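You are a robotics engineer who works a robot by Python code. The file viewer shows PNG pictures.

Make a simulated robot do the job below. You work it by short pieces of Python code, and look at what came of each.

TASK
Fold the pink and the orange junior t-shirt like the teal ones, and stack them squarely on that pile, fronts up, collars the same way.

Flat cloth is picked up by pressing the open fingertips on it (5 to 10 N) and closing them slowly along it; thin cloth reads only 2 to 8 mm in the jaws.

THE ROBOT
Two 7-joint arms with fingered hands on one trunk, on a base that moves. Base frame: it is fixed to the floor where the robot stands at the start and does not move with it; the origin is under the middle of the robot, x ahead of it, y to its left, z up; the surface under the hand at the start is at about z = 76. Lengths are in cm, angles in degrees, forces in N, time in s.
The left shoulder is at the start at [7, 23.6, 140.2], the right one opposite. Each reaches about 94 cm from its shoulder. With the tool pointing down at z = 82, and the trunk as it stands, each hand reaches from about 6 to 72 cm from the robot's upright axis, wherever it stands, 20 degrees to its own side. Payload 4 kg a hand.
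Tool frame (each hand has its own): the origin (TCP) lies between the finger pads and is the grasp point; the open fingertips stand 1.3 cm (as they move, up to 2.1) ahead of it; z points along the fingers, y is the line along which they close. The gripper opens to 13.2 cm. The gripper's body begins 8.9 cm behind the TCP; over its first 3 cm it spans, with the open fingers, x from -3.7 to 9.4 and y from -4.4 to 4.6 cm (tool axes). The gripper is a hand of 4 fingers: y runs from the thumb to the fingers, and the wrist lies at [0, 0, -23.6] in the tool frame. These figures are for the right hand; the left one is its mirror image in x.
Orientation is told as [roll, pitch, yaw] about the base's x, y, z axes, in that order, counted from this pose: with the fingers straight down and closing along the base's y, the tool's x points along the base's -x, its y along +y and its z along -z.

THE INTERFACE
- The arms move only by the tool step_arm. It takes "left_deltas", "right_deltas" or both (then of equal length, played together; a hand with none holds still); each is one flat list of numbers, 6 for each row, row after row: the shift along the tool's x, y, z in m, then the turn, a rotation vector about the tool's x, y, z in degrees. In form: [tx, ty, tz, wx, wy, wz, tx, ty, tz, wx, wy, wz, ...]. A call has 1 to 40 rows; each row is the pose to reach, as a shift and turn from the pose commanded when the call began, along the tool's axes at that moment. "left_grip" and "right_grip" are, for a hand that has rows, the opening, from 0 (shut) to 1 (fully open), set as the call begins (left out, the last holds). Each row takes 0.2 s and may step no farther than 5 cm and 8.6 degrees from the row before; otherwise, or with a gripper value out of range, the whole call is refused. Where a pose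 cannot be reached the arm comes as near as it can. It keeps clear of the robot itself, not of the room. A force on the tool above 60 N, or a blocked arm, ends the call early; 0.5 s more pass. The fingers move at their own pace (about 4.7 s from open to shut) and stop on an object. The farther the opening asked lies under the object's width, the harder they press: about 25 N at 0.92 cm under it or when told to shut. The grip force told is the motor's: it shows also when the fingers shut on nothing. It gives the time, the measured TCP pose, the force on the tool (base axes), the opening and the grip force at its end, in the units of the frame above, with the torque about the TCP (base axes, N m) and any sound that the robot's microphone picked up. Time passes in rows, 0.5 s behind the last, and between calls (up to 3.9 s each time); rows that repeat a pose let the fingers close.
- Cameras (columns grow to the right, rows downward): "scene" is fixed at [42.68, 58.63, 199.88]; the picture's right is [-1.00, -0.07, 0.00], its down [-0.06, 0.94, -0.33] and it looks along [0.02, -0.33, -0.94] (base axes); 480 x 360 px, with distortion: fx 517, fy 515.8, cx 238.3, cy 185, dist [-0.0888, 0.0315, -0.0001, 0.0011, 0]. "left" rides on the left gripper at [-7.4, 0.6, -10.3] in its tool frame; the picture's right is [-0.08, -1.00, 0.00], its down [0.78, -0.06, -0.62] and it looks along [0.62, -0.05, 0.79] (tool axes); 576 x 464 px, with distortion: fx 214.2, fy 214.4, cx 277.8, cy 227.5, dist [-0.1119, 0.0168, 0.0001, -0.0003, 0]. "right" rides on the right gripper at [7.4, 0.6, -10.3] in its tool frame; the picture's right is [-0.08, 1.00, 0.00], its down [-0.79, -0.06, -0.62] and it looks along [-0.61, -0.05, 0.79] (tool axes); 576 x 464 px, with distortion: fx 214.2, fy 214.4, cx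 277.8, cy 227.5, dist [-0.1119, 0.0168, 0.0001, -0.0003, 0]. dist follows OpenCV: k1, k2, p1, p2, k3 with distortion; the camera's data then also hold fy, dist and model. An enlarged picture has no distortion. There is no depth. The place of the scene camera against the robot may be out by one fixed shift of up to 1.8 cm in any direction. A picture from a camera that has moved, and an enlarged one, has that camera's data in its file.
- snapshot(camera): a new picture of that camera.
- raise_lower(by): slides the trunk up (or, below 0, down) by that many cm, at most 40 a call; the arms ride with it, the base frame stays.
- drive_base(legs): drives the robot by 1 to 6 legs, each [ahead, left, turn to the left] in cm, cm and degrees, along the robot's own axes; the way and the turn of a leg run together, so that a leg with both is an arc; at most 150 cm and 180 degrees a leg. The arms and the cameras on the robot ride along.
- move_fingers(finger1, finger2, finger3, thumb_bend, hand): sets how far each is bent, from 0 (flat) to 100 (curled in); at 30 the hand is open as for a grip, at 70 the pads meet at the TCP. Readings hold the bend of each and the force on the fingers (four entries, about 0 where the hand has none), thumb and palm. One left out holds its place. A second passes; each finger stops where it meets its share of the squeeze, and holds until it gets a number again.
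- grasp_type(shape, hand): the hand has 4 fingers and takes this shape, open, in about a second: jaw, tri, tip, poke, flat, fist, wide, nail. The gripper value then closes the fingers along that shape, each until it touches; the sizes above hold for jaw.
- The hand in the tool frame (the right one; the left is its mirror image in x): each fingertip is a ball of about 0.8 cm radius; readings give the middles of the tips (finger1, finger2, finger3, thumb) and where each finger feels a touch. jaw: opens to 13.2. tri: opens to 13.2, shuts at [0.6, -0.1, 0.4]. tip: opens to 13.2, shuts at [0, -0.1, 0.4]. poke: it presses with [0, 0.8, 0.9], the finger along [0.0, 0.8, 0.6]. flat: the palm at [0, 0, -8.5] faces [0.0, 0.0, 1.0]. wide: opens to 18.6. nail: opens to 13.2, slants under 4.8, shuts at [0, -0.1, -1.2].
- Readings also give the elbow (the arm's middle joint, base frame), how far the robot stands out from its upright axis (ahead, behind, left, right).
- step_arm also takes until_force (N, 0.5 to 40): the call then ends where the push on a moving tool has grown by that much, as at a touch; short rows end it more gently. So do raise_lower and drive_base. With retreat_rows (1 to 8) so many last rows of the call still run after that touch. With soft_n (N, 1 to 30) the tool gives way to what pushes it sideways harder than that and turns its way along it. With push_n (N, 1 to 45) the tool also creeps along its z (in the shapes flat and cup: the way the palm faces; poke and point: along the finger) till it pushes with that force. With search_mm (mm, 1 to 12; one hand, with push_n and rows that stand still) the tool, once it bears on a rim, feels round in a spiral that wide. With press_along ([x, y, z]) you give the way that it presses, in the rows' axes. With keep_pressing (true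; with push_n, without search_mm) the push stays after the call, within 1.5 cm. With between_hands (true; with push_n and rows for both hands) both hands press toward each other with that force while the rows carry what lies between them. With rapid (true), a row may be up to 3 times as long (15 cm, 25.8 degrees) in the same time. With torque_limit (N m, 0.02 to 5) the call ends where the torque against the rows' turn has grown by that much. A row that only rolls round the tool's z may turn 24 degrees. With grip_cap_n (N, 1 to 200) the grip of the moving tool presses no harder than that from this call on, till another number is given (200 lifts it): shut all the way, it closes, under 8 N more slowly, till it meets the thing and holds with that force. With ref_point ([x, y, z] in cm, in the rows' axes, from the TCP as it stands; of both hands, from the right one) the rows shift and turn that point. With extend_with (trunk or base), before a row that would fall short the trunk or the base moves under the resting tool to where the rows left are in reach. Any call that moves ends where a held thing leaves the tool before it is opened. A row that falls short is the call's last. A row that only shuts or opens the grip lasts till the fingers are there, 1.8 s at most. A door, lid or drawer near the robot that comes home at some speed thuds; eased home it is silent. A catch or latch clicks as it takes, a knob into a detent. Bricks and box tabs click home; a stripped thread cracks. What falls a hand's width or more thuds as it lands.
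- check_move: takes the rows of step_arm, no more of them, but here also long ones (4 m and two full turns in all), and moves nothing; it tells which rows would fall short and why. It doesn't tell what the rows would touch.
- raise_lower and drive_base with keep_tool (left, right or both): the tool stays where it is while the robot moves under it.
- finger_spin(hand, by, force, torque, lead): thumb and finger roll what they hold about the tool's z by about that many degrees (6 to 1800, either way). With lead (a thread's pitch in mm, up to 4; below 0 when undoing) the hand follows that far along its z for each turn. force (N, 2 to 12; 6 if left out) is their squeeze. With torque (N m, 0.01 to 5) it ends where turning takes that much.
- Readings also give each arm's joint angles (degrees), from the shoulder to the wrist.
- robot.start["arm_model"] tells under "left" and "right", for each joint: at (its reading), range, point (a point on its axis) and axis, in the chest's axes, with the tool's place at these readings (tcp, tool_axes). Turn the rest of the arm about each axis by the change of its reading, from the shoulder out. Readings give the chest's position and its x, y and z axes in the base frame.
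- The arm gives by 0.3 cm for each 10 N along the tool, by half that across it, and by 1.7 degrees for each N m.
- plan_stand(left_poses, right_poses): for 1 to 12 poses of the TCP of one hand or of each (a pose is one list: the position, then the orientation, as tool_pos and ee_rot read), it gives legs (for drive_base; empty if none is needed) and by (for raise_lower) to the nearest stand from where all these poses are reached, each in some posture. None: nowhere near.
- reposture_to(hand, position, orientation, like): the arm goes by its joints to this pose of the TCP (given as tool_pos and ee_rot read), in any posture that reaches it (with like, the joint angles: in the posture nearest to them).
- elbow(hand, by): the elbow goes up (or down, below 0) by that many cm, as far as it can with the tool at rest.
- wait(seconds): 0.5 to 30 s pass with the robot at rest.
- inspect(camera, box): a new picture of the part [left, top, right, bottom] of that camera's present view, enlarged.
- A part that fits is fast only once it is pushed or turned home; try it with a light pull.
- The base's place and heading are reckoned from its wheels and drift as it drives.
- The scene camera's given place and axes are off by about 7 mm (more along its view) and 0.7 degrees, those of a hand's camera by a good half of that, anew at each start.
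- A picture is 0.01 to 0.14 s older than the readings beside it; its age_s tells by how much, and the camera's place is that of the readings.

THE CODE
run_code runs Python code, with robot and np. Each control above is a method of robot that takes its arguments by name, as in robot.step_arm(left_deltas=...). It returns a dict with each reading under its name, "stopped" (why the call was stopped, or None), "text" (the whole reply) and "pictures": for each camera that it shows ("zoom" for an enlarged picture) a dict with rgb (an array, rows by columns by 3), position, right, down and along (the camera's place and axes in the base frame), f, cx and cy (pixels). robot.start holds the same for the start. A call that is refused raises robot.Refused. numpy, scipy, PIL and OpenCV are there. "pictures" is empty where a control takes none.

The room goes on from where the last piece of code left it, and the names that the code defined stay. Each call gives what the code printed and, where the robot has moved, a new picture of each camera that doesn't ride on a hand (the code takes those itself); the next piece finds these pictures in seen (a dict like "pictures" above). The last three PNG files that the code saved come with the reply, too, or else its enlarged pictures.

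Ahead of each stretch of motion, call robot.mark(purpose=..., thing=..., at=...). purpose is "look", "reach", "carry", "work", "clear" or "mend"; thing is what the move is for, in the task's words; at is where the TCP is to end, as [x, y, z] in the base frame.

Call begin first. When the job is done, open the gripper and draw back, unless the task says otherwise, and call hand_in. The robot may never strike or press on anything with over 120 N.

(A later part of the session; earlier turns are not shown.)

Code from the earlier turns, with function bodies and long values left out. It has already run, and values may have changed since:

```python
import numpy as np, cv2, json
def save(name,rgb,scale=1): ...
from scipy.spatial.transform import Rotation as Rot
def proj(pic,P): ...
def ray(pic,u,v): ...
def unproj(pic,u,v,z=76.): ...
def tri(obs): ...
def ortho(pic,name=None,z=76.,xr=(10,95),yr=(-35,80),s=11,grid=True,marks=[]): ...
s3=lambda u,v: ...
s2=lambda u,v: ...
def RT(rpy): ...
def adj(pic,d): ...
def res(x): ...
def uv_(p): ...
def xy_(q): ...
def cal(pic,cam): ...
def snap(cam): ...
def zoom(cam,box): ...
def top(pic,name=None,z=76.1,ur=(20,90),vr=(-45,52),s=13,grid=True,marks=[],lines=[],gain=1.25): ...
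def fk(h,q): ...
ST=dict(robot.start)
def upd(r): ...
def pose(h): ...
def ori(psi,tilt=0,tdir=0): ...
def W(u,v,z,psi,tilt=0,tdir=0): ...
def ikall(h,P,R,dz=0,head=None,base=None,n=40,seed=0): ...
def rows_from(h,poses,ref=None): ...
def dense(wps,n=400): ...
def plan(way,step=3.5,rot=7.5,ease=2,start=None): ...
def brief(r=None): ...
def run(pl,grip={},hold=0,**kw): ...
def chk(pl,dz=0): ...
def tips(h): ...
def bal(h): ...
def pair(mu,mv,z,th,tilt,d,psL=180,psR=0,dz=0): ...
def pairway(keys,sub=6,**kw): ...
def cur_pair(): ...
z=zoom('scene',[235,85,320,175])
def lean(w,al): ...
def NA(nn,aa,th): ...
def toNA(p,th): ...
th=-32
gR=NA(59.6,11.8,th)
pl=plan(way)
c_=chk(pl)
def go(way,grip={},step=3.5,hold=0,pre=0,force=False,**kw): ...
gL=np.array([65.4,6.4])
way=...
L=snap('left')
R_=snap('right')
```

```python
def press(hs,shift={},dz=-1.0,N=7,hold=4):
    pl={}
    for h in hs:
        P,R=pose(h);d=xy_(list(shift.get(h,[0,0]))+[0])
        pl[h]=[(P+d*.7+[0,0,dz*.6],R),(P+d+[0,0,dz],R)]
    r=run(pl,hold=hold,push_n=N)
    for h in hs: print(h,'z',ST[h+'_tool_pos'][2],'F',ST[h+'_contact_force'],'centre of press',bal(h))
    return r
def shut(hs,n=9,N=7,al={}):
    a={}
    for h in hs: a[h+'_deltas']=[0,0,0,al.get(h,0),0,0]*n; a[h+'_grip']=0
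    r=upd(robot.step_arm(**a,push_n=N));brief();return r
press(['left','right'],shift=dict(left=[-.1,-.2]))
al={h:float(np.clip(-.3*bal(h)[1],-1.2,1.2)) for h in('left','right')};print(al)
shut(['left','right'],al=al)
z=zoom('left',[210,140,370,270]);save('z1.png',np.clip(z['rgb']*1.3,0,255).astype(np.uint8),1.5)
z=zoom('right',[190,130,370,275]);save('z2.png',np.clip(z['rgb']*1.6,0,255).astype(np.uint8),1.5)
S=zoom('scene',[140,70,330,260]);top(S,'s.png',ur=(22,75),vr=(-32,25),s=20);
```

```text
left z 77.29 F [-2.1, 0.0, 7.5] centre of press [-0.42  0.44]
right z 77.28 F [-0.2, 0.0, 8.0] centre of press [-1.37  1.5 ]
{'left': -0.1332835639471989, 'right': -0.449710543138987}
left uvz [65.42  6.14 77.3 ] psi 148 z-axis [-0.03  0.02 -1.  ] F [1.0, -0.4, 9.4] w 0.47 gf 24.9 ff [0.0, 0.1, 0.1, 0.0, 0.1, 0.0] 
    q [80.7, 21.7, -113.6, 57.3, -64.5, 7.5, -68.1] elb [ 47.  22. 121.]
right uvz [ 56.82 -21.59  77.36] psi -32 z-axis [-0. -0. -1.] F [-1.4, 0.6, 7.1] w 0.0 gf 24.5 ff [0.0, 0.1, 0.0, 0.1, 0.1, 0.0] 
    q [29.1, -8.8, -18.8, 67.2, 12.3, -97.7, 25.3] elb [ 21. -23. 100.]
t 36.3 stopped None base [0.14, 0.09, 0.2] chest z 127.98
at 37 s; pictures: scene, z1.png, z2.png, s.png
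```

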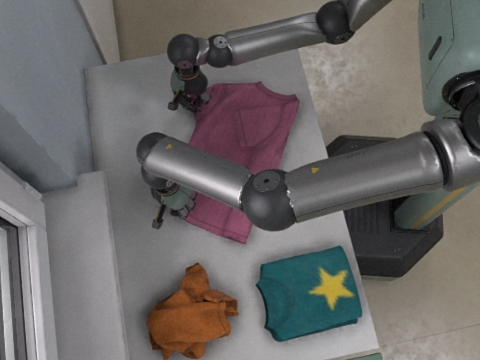

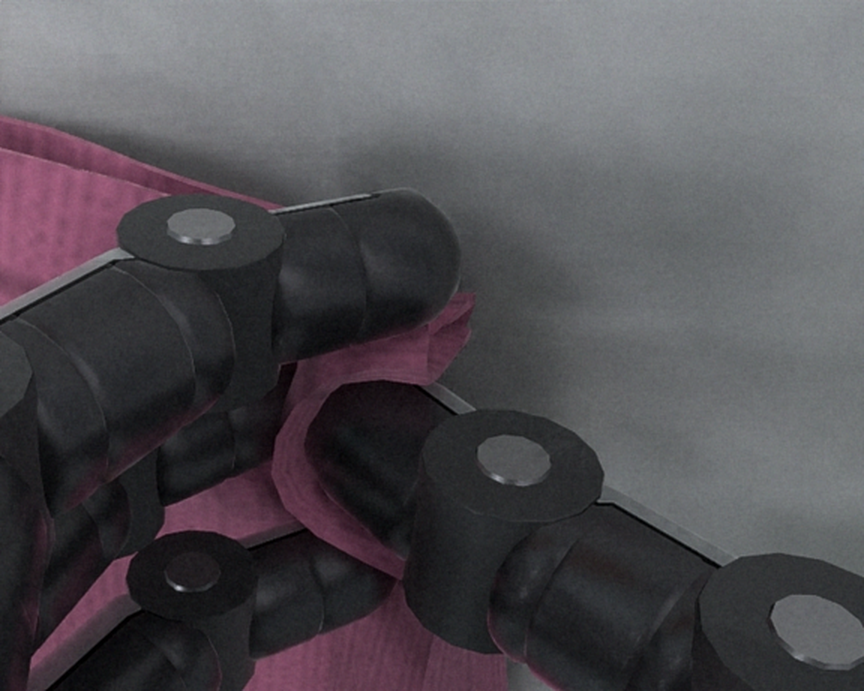

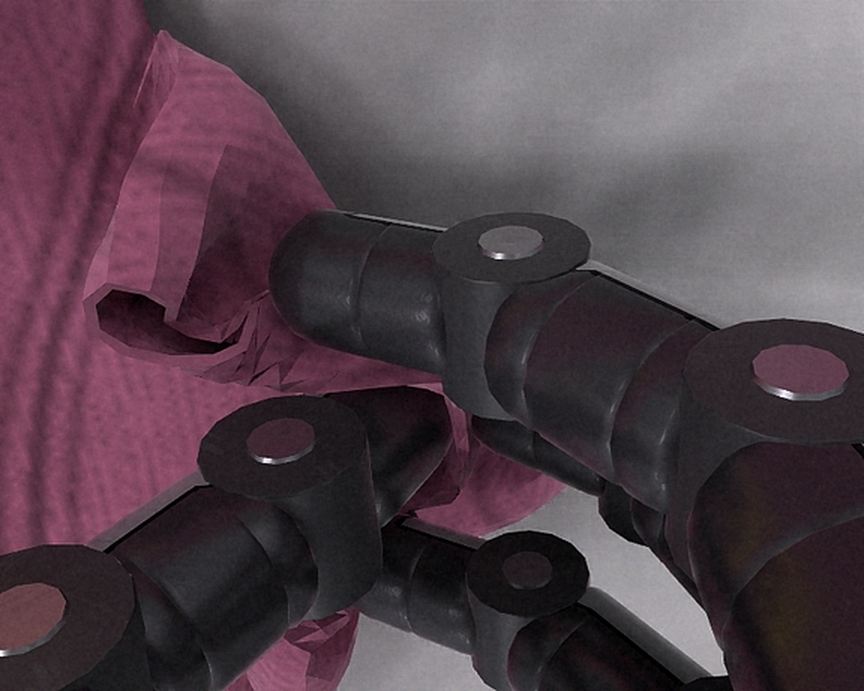

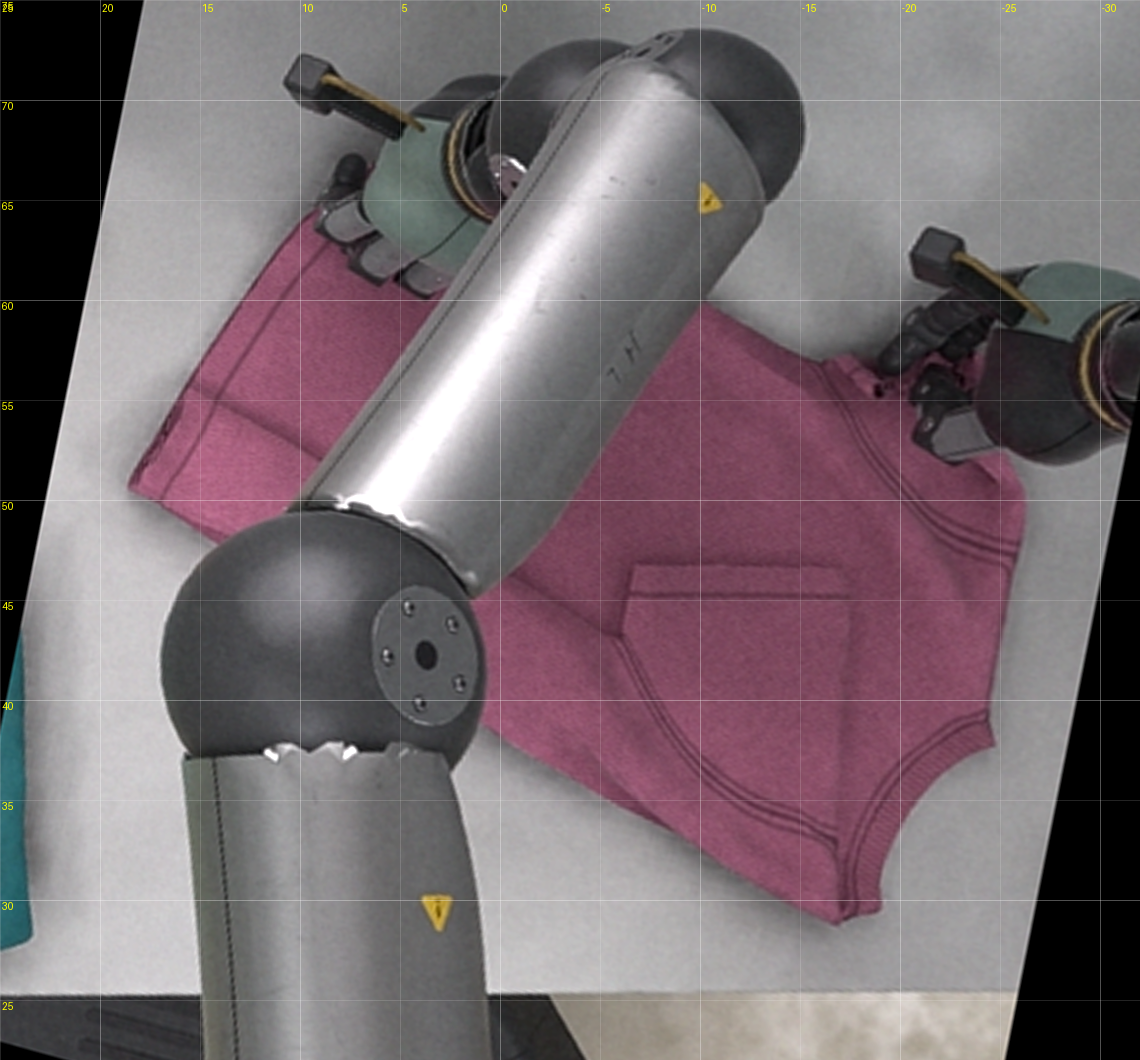

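```python
th=-33.5
def WN(nn,aa,z,dpsi,tilt=0,th_=None):
    t=th if th_ is None else th_
    return W(*NA(nn,aa,t),z,t+dpsi,tilt,t)
way=dict(left=[WN(50.8,41.2,79.3,180,6),WN(48.8,41.2,80.8,180,18),WN(47,41.2,80.3,180,28),WN(45.9,41.2,78.9,180,33)],
         right=[WN(56.8,13.2,82,0,6),WN(50.5,13.0,85.6,0,18),WN(44,13.0,83.5,0,28),WN(39.8,13.0,79.0,0,33)])
robot.mark(purpose='work',thing='pink t-shirt',at=list(way['right'][-1][0]))
r=go(way,step=2.0)
L=snap('left');R_=snap('right');save('l.png',L['rgb'],1.5);save('r.png',np.clip(R_['rgb']*1.4,0,255).astype(np.uint8),1.5)
S=zoom('scene',[140,70,330,260]);top(S,'s.png',ur=(22,75),vr=(-32,25),s=20);
```

```text
left uvz [60.97  9.11 78.58] psi 146 z-axis [ 0.45 -0.3  -0.84] F [-1.0, -1.6, -1.1] w 0.0 gf 25.1 ff [0.0, 0.1, 0.0, 0.1, 0.0, 0.0] 
    q [73.9, 56.3, -113.5, 105.2, -22.1, -29.2, -77.2] elb [ 40.  42. 121.]
right uvz [ 40.28 -11.1   78.6 ] psi -34 z-axis [ 0.45 -0.3  -0.84] F [0.1, 0.7, 0.1] w 0.0 gf 25.3 ff [0.0, 0.0, 0.0, 0.0, 0.0, 0.1] 
    q [34.9, 19.1, -91.1, 109.2, 16.4, -100.3, 90.5] elb [ 17. -38. 100.]
t 40.3 stopped None base [0.14, 0.09, 0.2] chest z 127.98
at 42 s; pictures: scene, l.png, r.png, s.png
```

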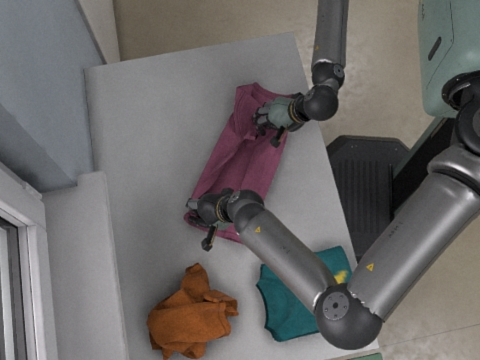

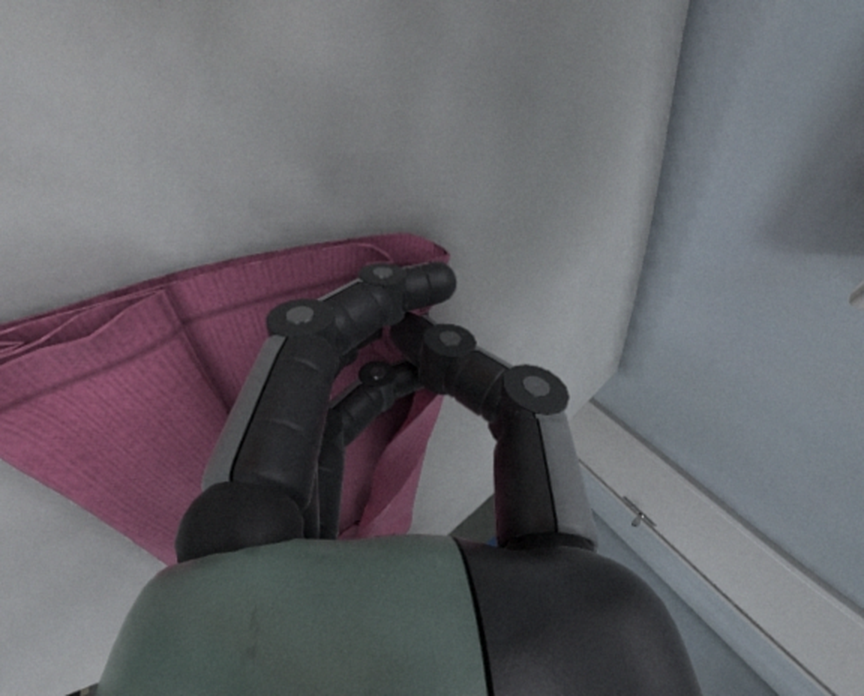

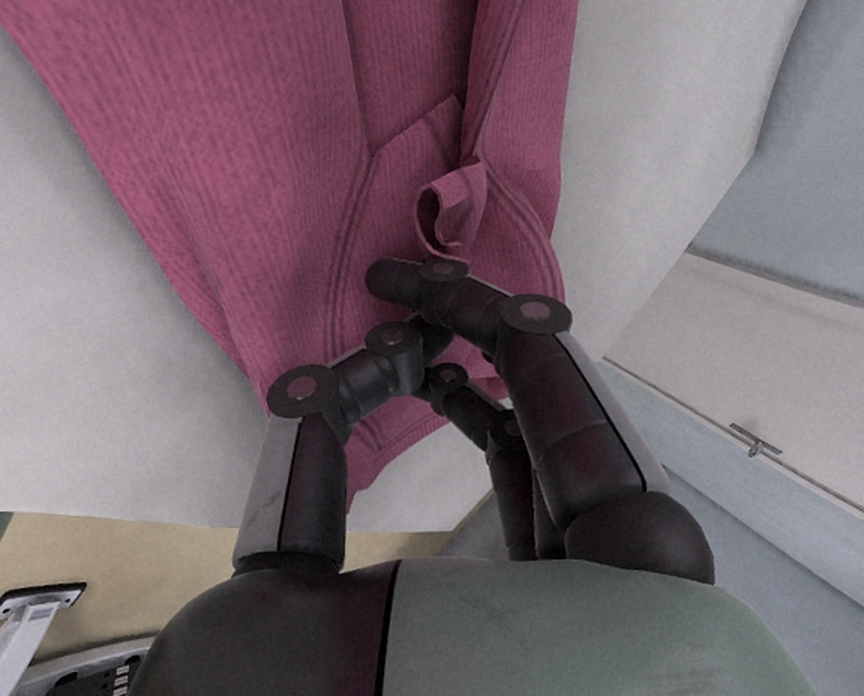

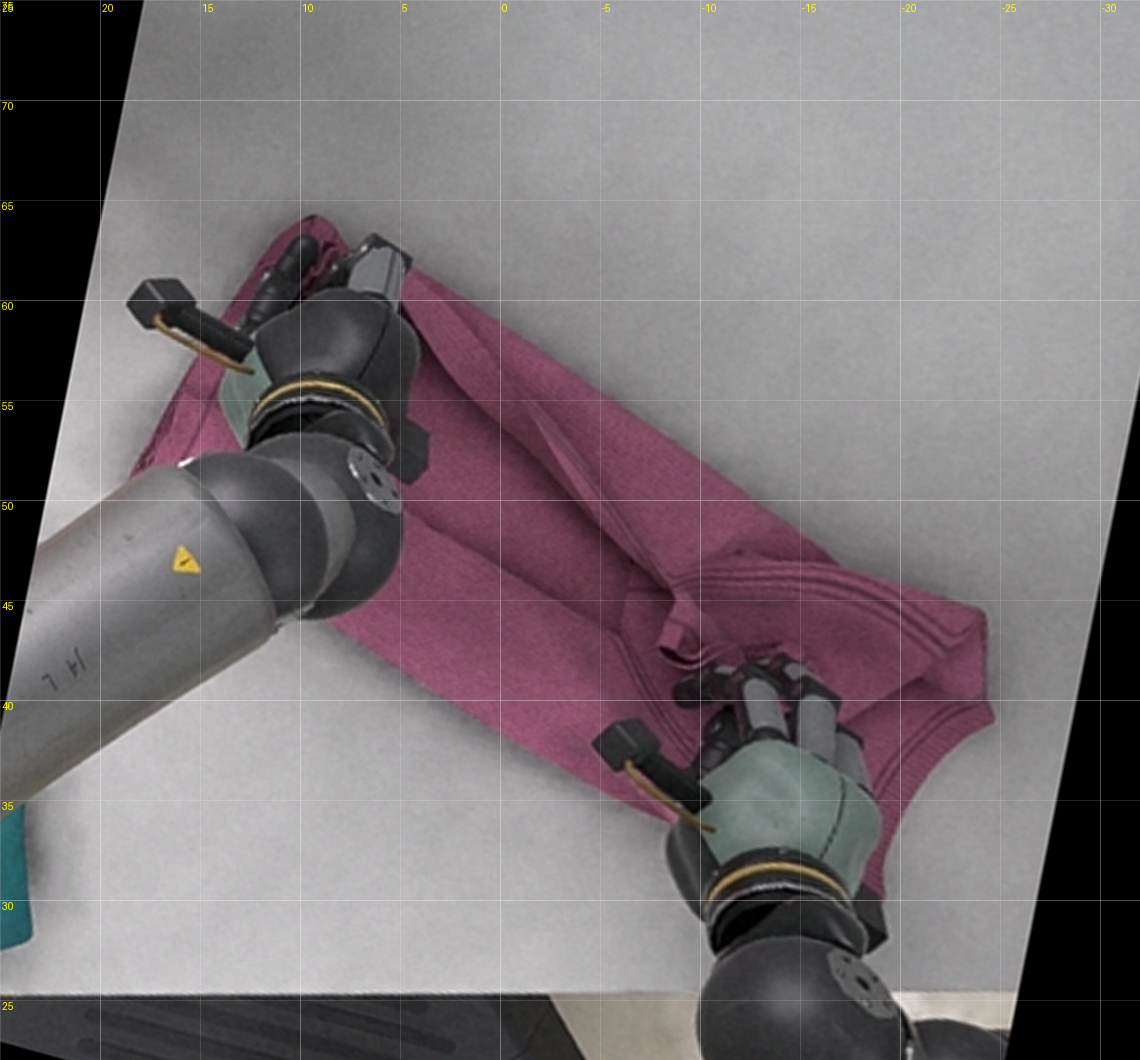

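```python
way=dict(left=[WN(46.1,41.2,78.9,180,26),WN(45.8,41.2,78.9,180,10)],
         right=[WN(40.4,13.0,79.0,0,26),WN(40.0,13.0,79.1,0,10)])
robot.mark(purpose='clear',thing='pink t-shirt',at=list(way['right'][-1][0]))
pl=plan(way,rot=4.5);print(len(pl['left']))
r=run(pl,grip=dict(left=.25,right=.25),hold=1);brief()
L=snap('left');R_=snap('right');save('l.png',L['rgb'],1.5);save('r.png',np.clip(R_['rgb']*1.4,0,255).astype(np.uint8),1.5)
S=zoom('scene',[140,70,330,260]);top(S,'s.png',ur=(22,75),vr=(-32,25),s=20);
```

```text
8
left uvz [60.95  9.05 78.9 ] psi 146 z-axis [ 0.15 -0.1  -0.98] F [-0.3, -0.6, -0.6] w 3.33 gf 0.2 ff [0.1, 0.0, 0.1, 0.0, 0.1, 0.1] 
    q [81.2, 42.4, -110.6, 90.9, -54.4, -12.1, -61.9] elb [ 45.  34. 123.]
right uvz [ 40.53 -11.24  79.16] psi -34 z-axis [ 0.15 -0.11 -0.98] F [-0.1, 0.1, -0.2] w 3.33 gf 0.1 ff [0.0, 0.0, 0.0, 0.0, 0.1, 0.0] 
    q [11.9, 8.4, -53.0, 106.8, 17.8, -104.8, 54.0] elb [  9. -29.  95.]
t 44.0 stopped None base [0.14, 0.09, 0.2] chest z 128.15
at 44 s; pictures: scene, l.png, r.png, s.png
```

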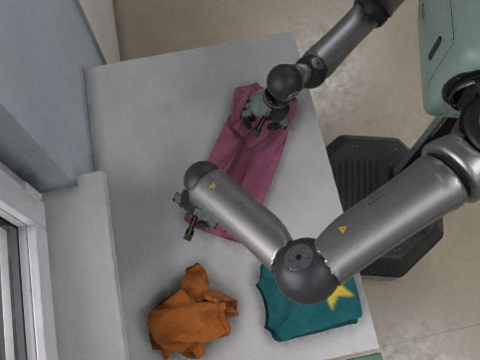

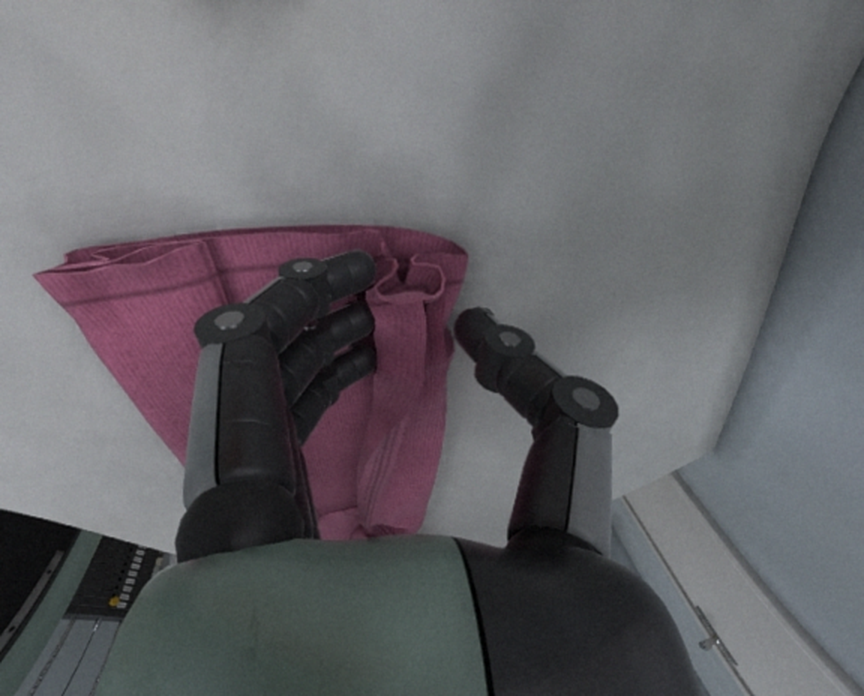

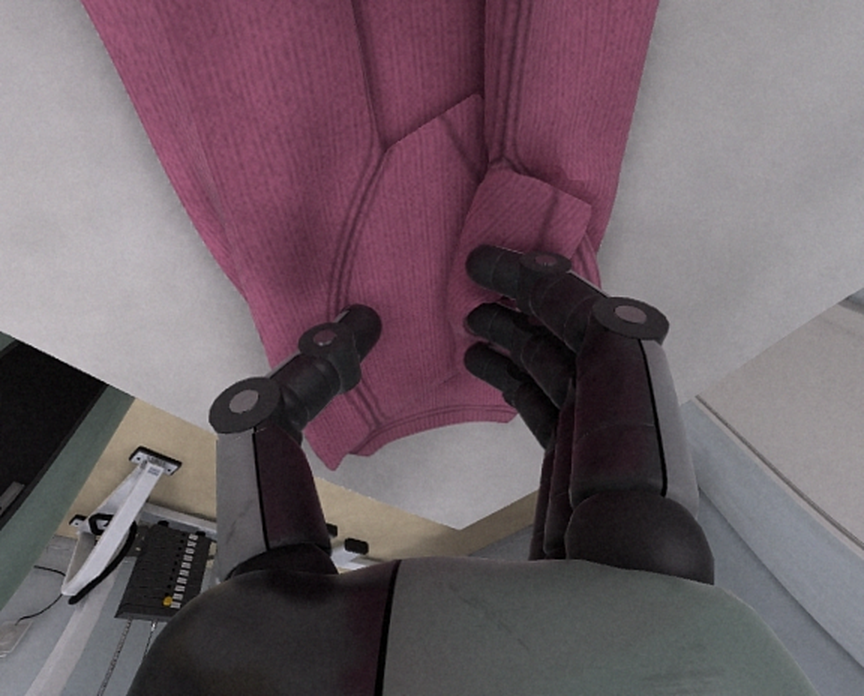

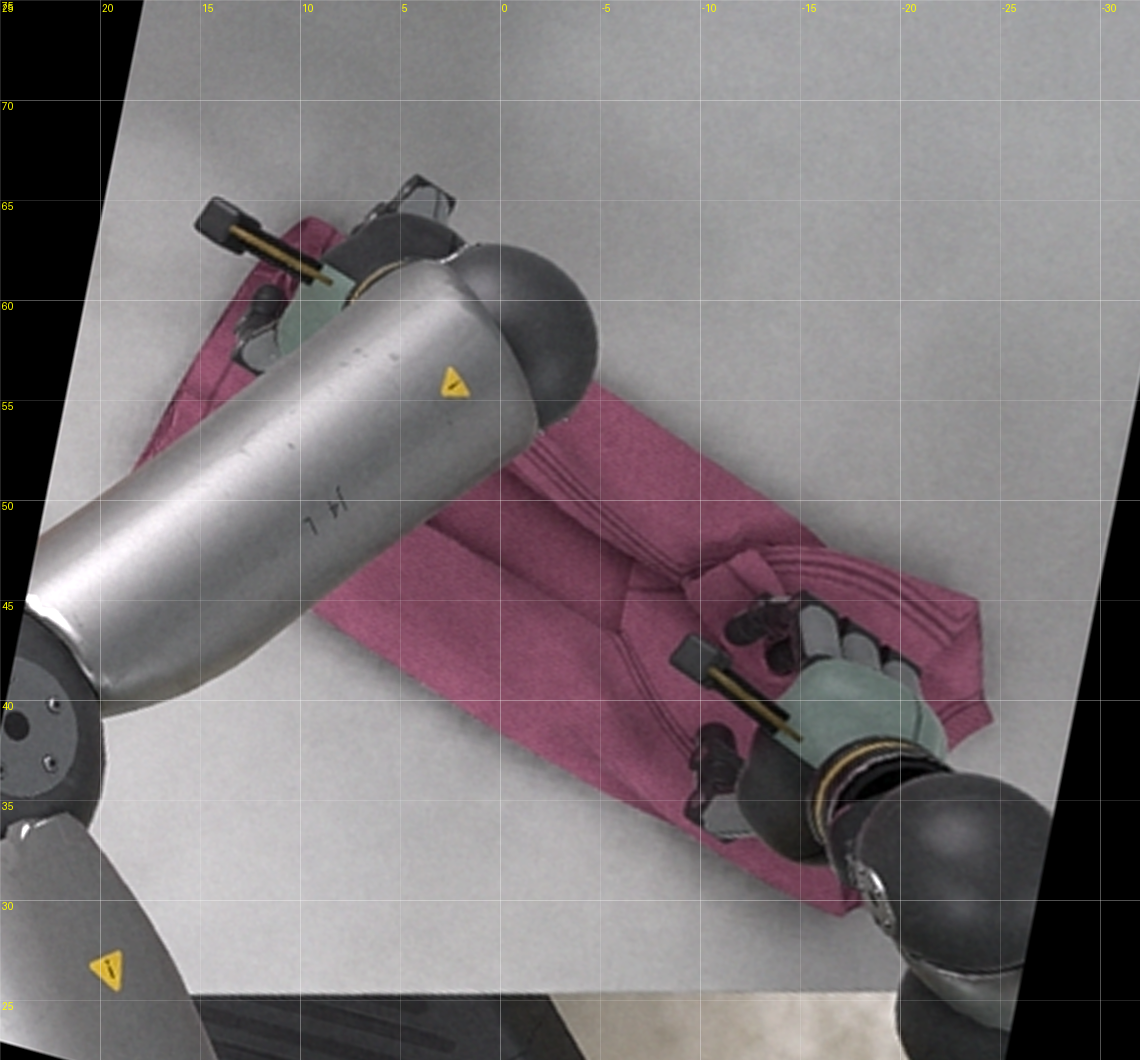

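```python
def zs(cam,box,name,g=1.4,sc=1.6):
    z=zoom(cam,box);save(name,np.clip(z['rgb']*g,0,255).astype(np.uint8),sc);return z
z1=zs('left',[210,135,340,240],'z1.png',1.2);z2=zs('right',[270,90,420,260],'z2.png',1.6);z3=zs('scene',[220,75,310,160],'z3.png',1.3,2.2)
```

```text
at 44 s; pictures: z1.png, z2.png, z3.png
```

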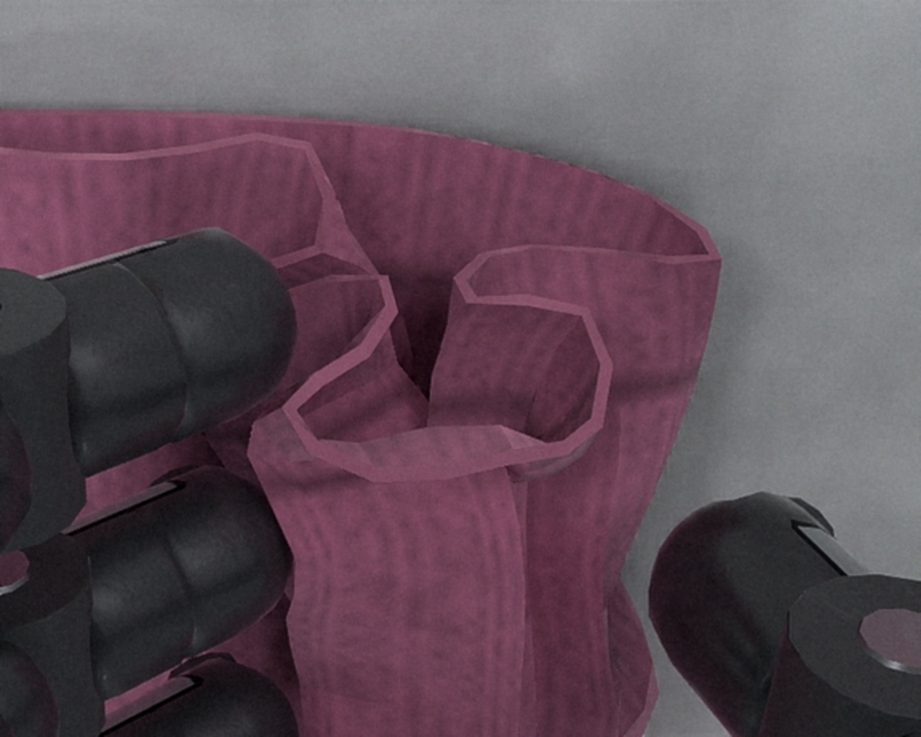

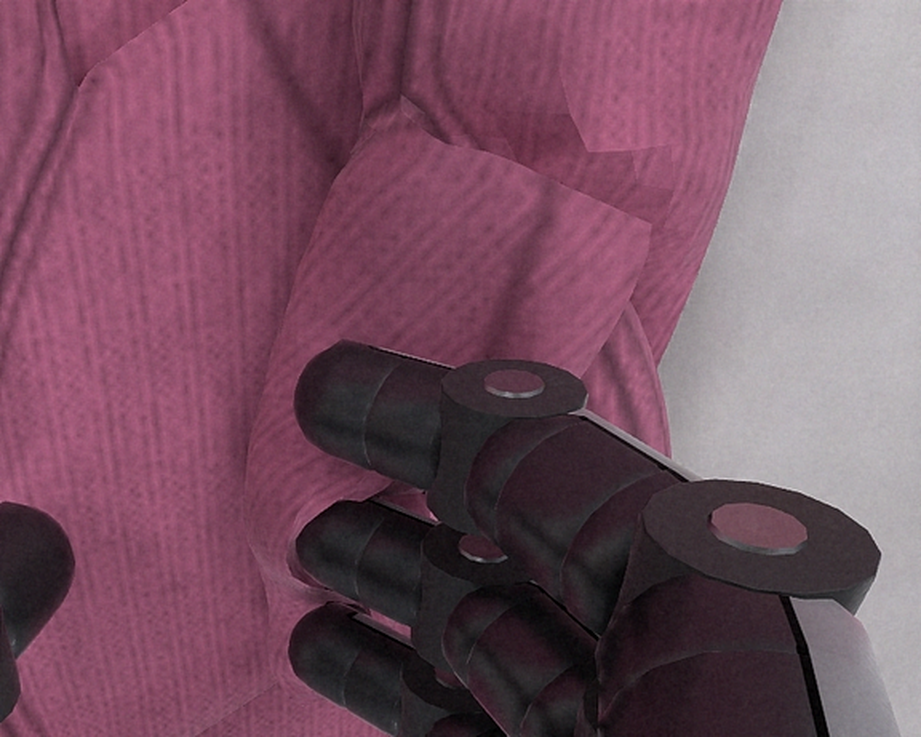

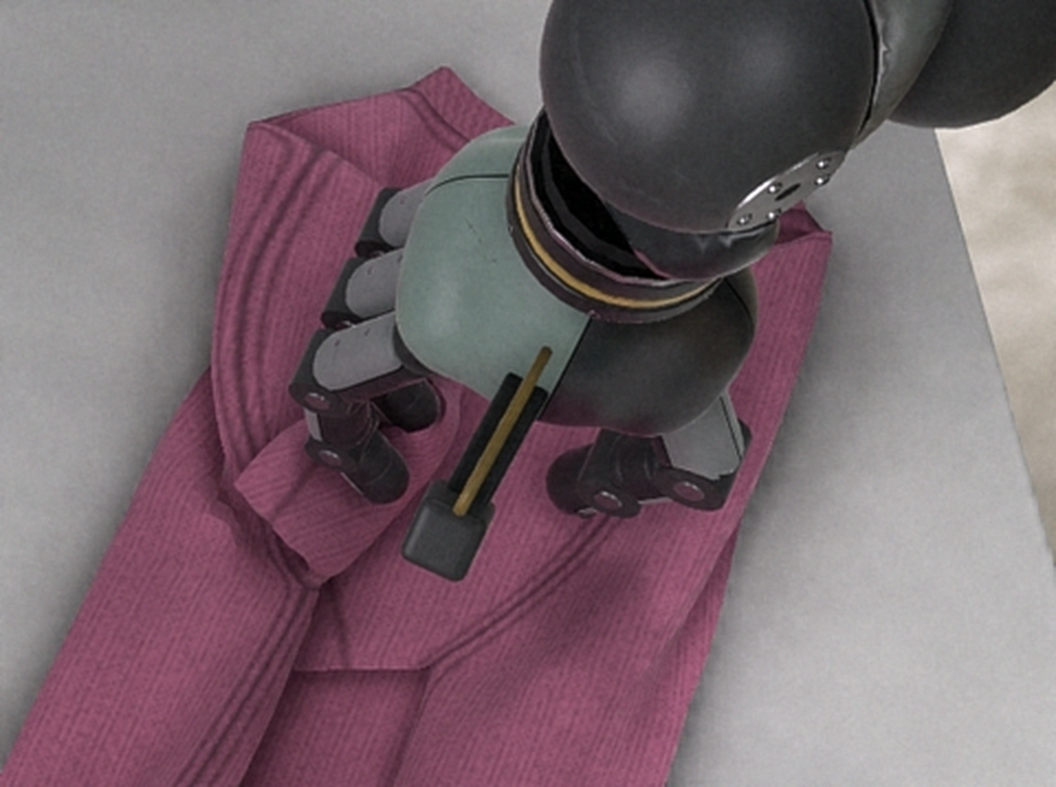

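```python
way=dict(left=[WN(43.5,41.2,78.8,180,2),WN(40.8,41.2,78.8,180,0),WN(39.5,41.5,81,180,3),WN(39,42,85,180,8)],
         right=[WN(37,13.0,78.9,0,2),WN(33.3,13.0,78.9,0,0),WN(31.8,13.0,81,0,6),WN(32,12.5,85,0,16)])
robot.mark(purpose='work',thing='pink t-shirt',at=list(way['right'][-1][0]))
r=go(way,step=1.6)
L=snap('left');R_=snap('right');save('l.png',L['rgb'],1.5);save('r.png',np.clip(R_['rgb']*1.4,0,255).astype(np.uint8),1.5)
S=zoom('scene',[140,70,330,260]);top(S,'s.png',ur=(22,75),vr=(-32,25),s=20);
```

```text
left uvz [55.59 13.53 84.95] psi 146 z-axis [ 0.11 -0.07 -0.99] F [-0.2, -0.1, -0.4] w 3.33 gf 0.1 ff [0.1, 0.1, 0.0, 0.1, 0.0, 0.0] 
    q [88.2, 53.4, -110.2, 108.0, -63.1, -12.1, -56.3] elb [ 42.  40. 126.]
right uvz [33.66 -7.27 84.97] psi -33 z-axis [ 0.23 -0.15 -0.96] F [-0.5, 0.2, -0.1] w 3.33 gf 0.1 ff [0.0, 0.0, 0.1, 0.1, 0.0, 0.0] 
    q [18.0, 13.8, -70.3, 121.8, 13.3, -114.5, 75.8] elb [ 11. -33.  96.]
t 47.0 stopped None base [0.14, 0.09, 0.2] chest z 128.16
at 47 s; pictures: scene, l.png, r.png, s.png
```

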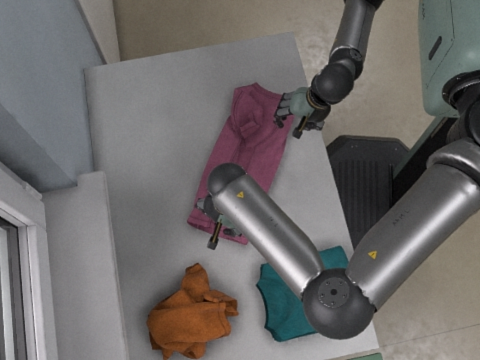

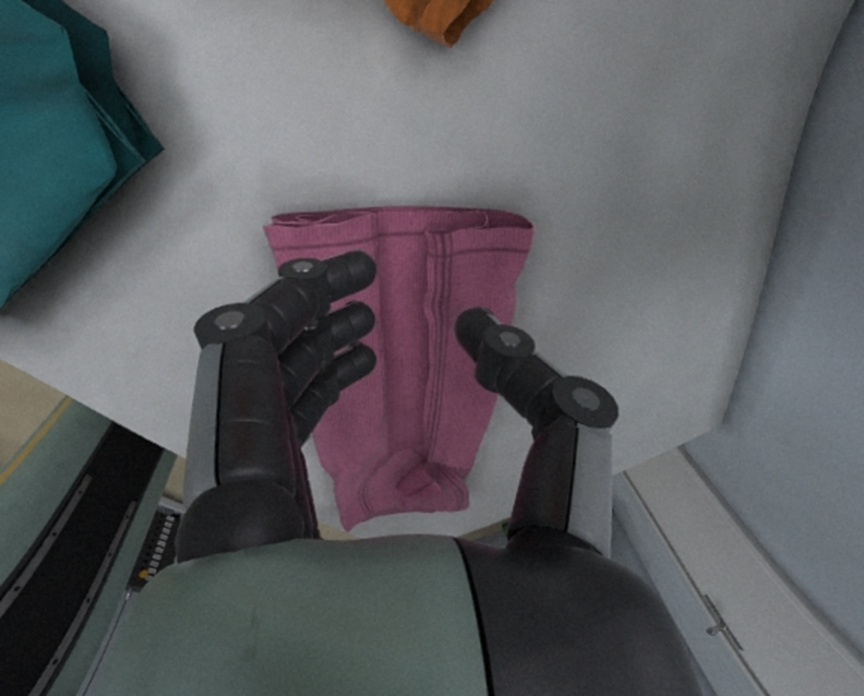

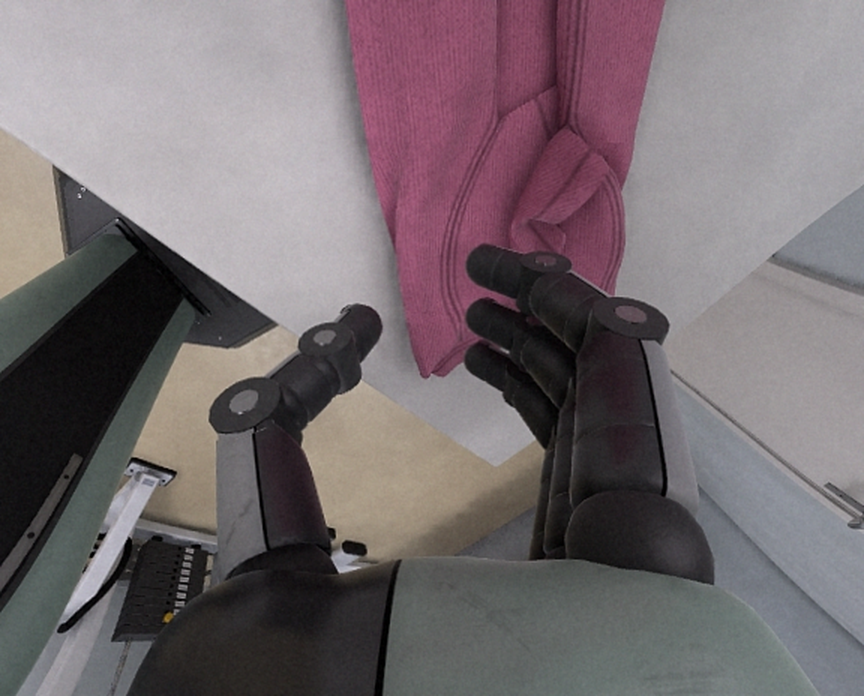

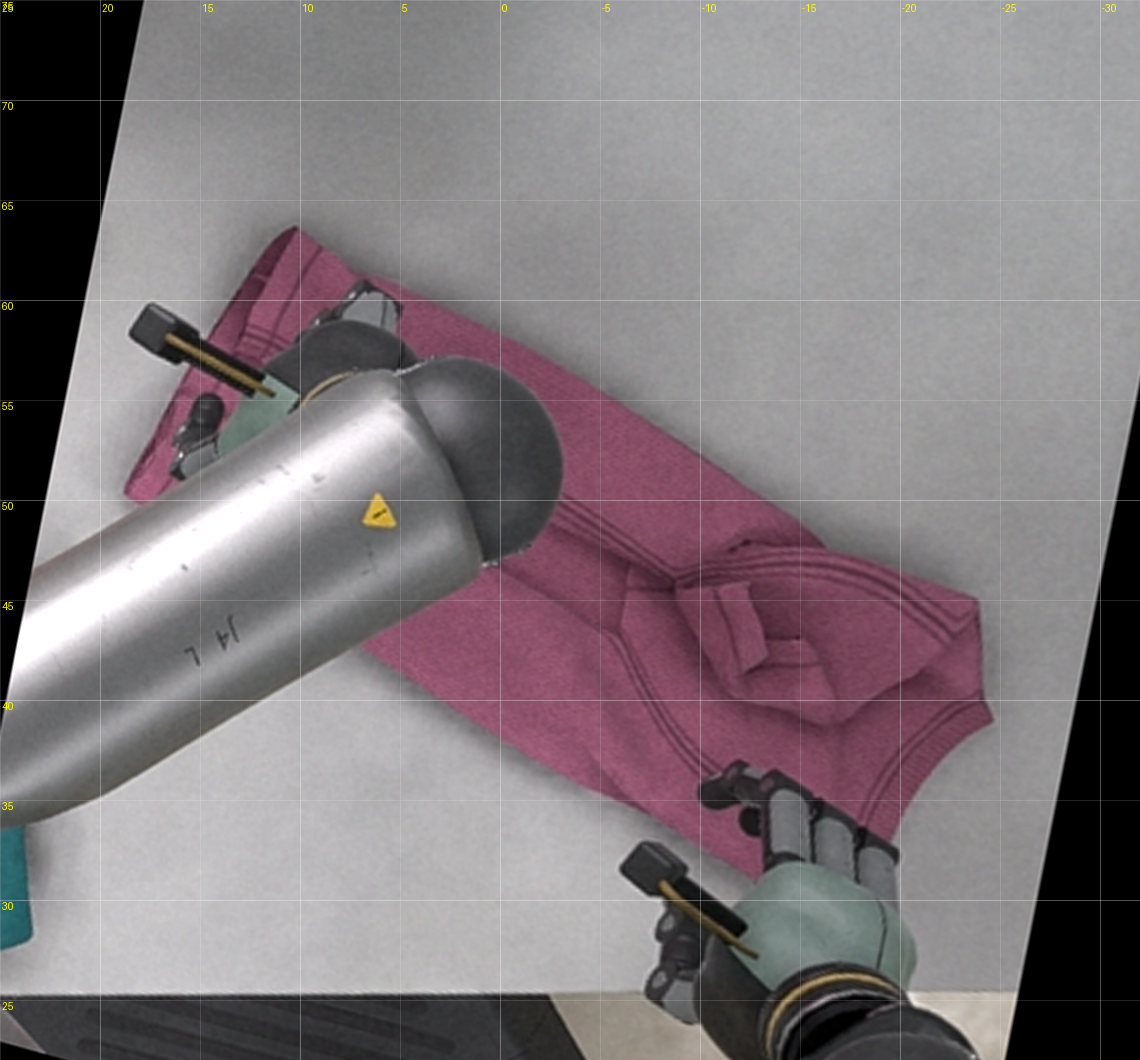

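```python
z2=zs('right',[315,60,445,200],'z2.png',1.5);z3=zs('scene',[215,78,285,148],'z3.png',1.3,2.2);z1=zs('left',[215,270,330,360],'z1.png',1.3)
```

```text
at 47 s; pictures: z2.png, z3.png, z1.png
```

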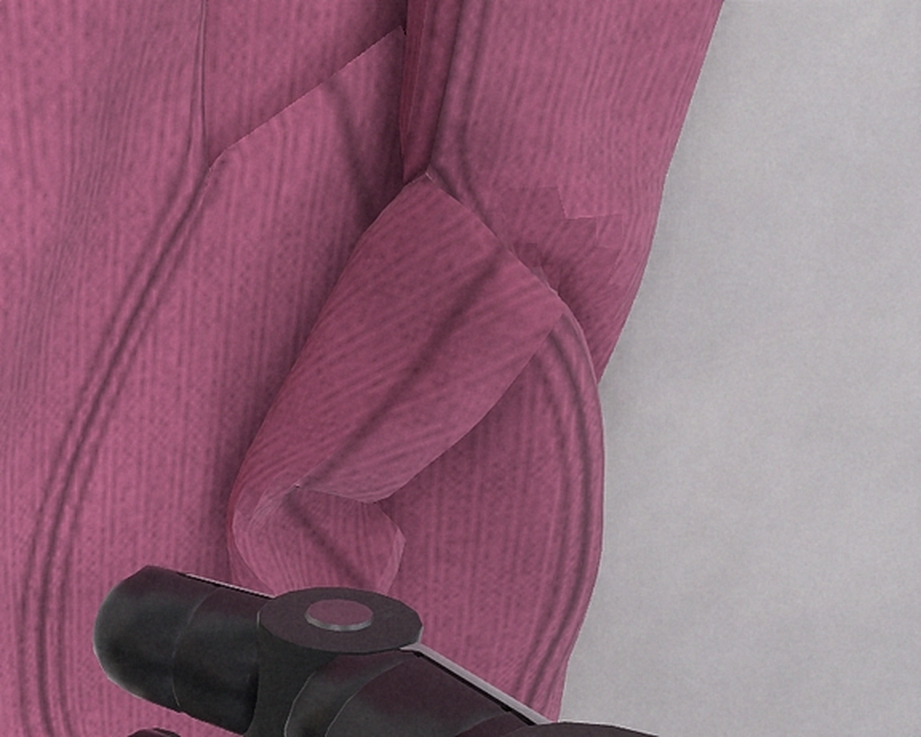

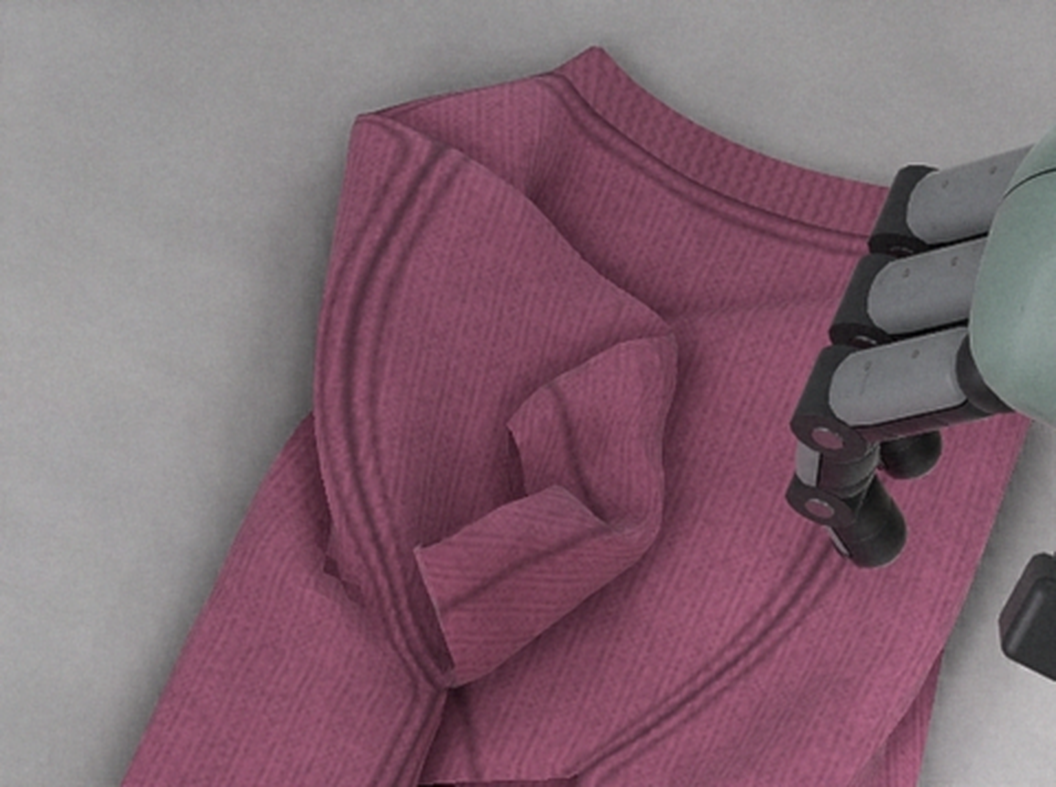

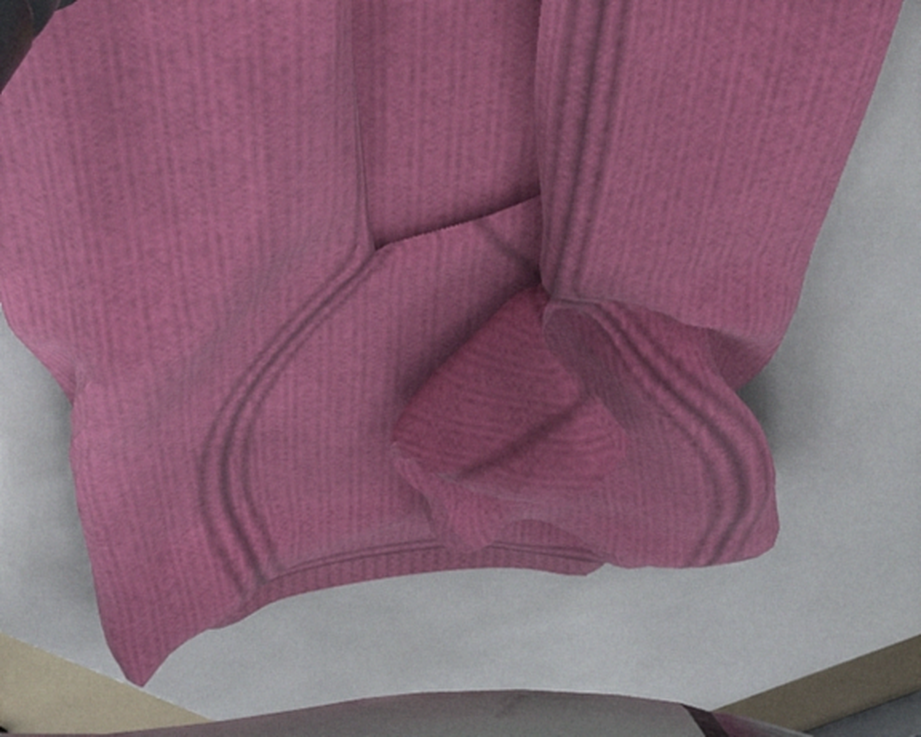

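```python
def T(*o):
    P,e=tri([(p,(u+.5)/s-.5,(v+.5)/s-.5) for p,s,u,v in o]);q=uv_(P);return q,toNA(q,th),np.round(e,2)
print('A',T((z3,2.2,415,548),(z2,1.6,563,310),(z1,1.6,622,435)))
print('B',T((z3,2.2,555,485),(z2,1.6,385,497)))
print('B2',T((z3,2.2,610,527),(z2,1.6,298,486)))
print('C',T((z3,2.2,510,425),(z2,1.6,405,540)))
print('D',T((z3,2.2,445,685),(z2,1.6,428,175),(z1,1.6,545,290)))
print('shoulder',T((z3,2.2,357,117),(z1,1.6,778,543)))
print('collar tip',T((z3,2.2,597,46),(z1,1.6,590,574)))
```

```text
A (array([ 46.39, -10.71,  79.66]), array([44.6 , 16.67]), array([0.24, 0.32, 0.26]))
B (array([ 42.71, -11.56,  79.83]), array([42.  , 13.93]), array([0.04, 0.04]))
B2 (array([ 41.62, -10.57,  79.19]), array([40.54, 14.16]), array([0.02, 0.02]))
C (array([ 43.3, -13.8,  78.6]), array([43.72, 12.39]), array([0.01, 0.01]))
D (array([46.24, -8.25, 77.39]), array([43.11, 18.64]), array([0.3 , 0.3 , 0.23]))
shoulder (array([ 45.26, -23.17,  77.33]), array([50.53,  5.66]), array([0.16, 0.16]))
collar tip (array([ 39.02, -24.99,  75.52]), array([46.33,  0.69]), array([0.18, 0.18]))
at 47 s; pictures: none, as the robot has not moved
```

```python
way=dict(right=[WN(40,14,83.5,0,6),WN(43,14.3,81,0,0),WN(42.6,14.3,79.3,0,0),WN(38,14.5,79.1,0,0),WN(33.5,14.8,78.8,0,0),WN(29.5,15,78.6,0,0),WN(28.3,15,80.5,0,4),WN(29,15.5,84,0,14)])
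robot.mark(purpose='mend',thing='pink t-shirt',at=list(way['right'][-1][0]))
r=go(way,step=1.7,grip=dict(right=.53))
R_=snap('right');save('r.png',np.clip(R_['rgb']*1.4,0,255).astype(np.uint8),1.5)
z3=zs('scene',[215,78,305,158],'z3.png',1.3,2.2)
S=zoom('scene',[140,70,330,260]);top(S,'s.png',ur=(22,75),vr=(-32,25),s=20);
```

```text
left uvz [55.58 13.54 84.96] psi 146 z-axis [ 0.11 -0.07 -0.99] F [-0.2, 0.1, -0.4] w 3.33 gf 0.1 ff [0.0, 0.0, 0.0, 0.0, 0.0, 0.0] 
    q [88.2, 53.4, -110.1, 107.9, -63.2, -12.1, -56.2] elb [ 42.  40. 126.]
right uvz [32.67 -3.09 84.02] psi -34 z-axis [ 0.2  -0.14 -0.97] F [-0.3, 0.0, -0.3] w 6.94 gf 0.0 ff [0.0, 0.1, 0.0, 0.0, 0.0, 0.0] 
    q [18.9, 8.6, -74.3, 116.9, 15.1, -115.3, 78.1] elb [ 12. -30.  96.]
t 51.8 stopped None base [0.14, 0.09, 0.2] chest z 128.16
at 52 s; pictures: scene, r.png, z3.png, s.png
```

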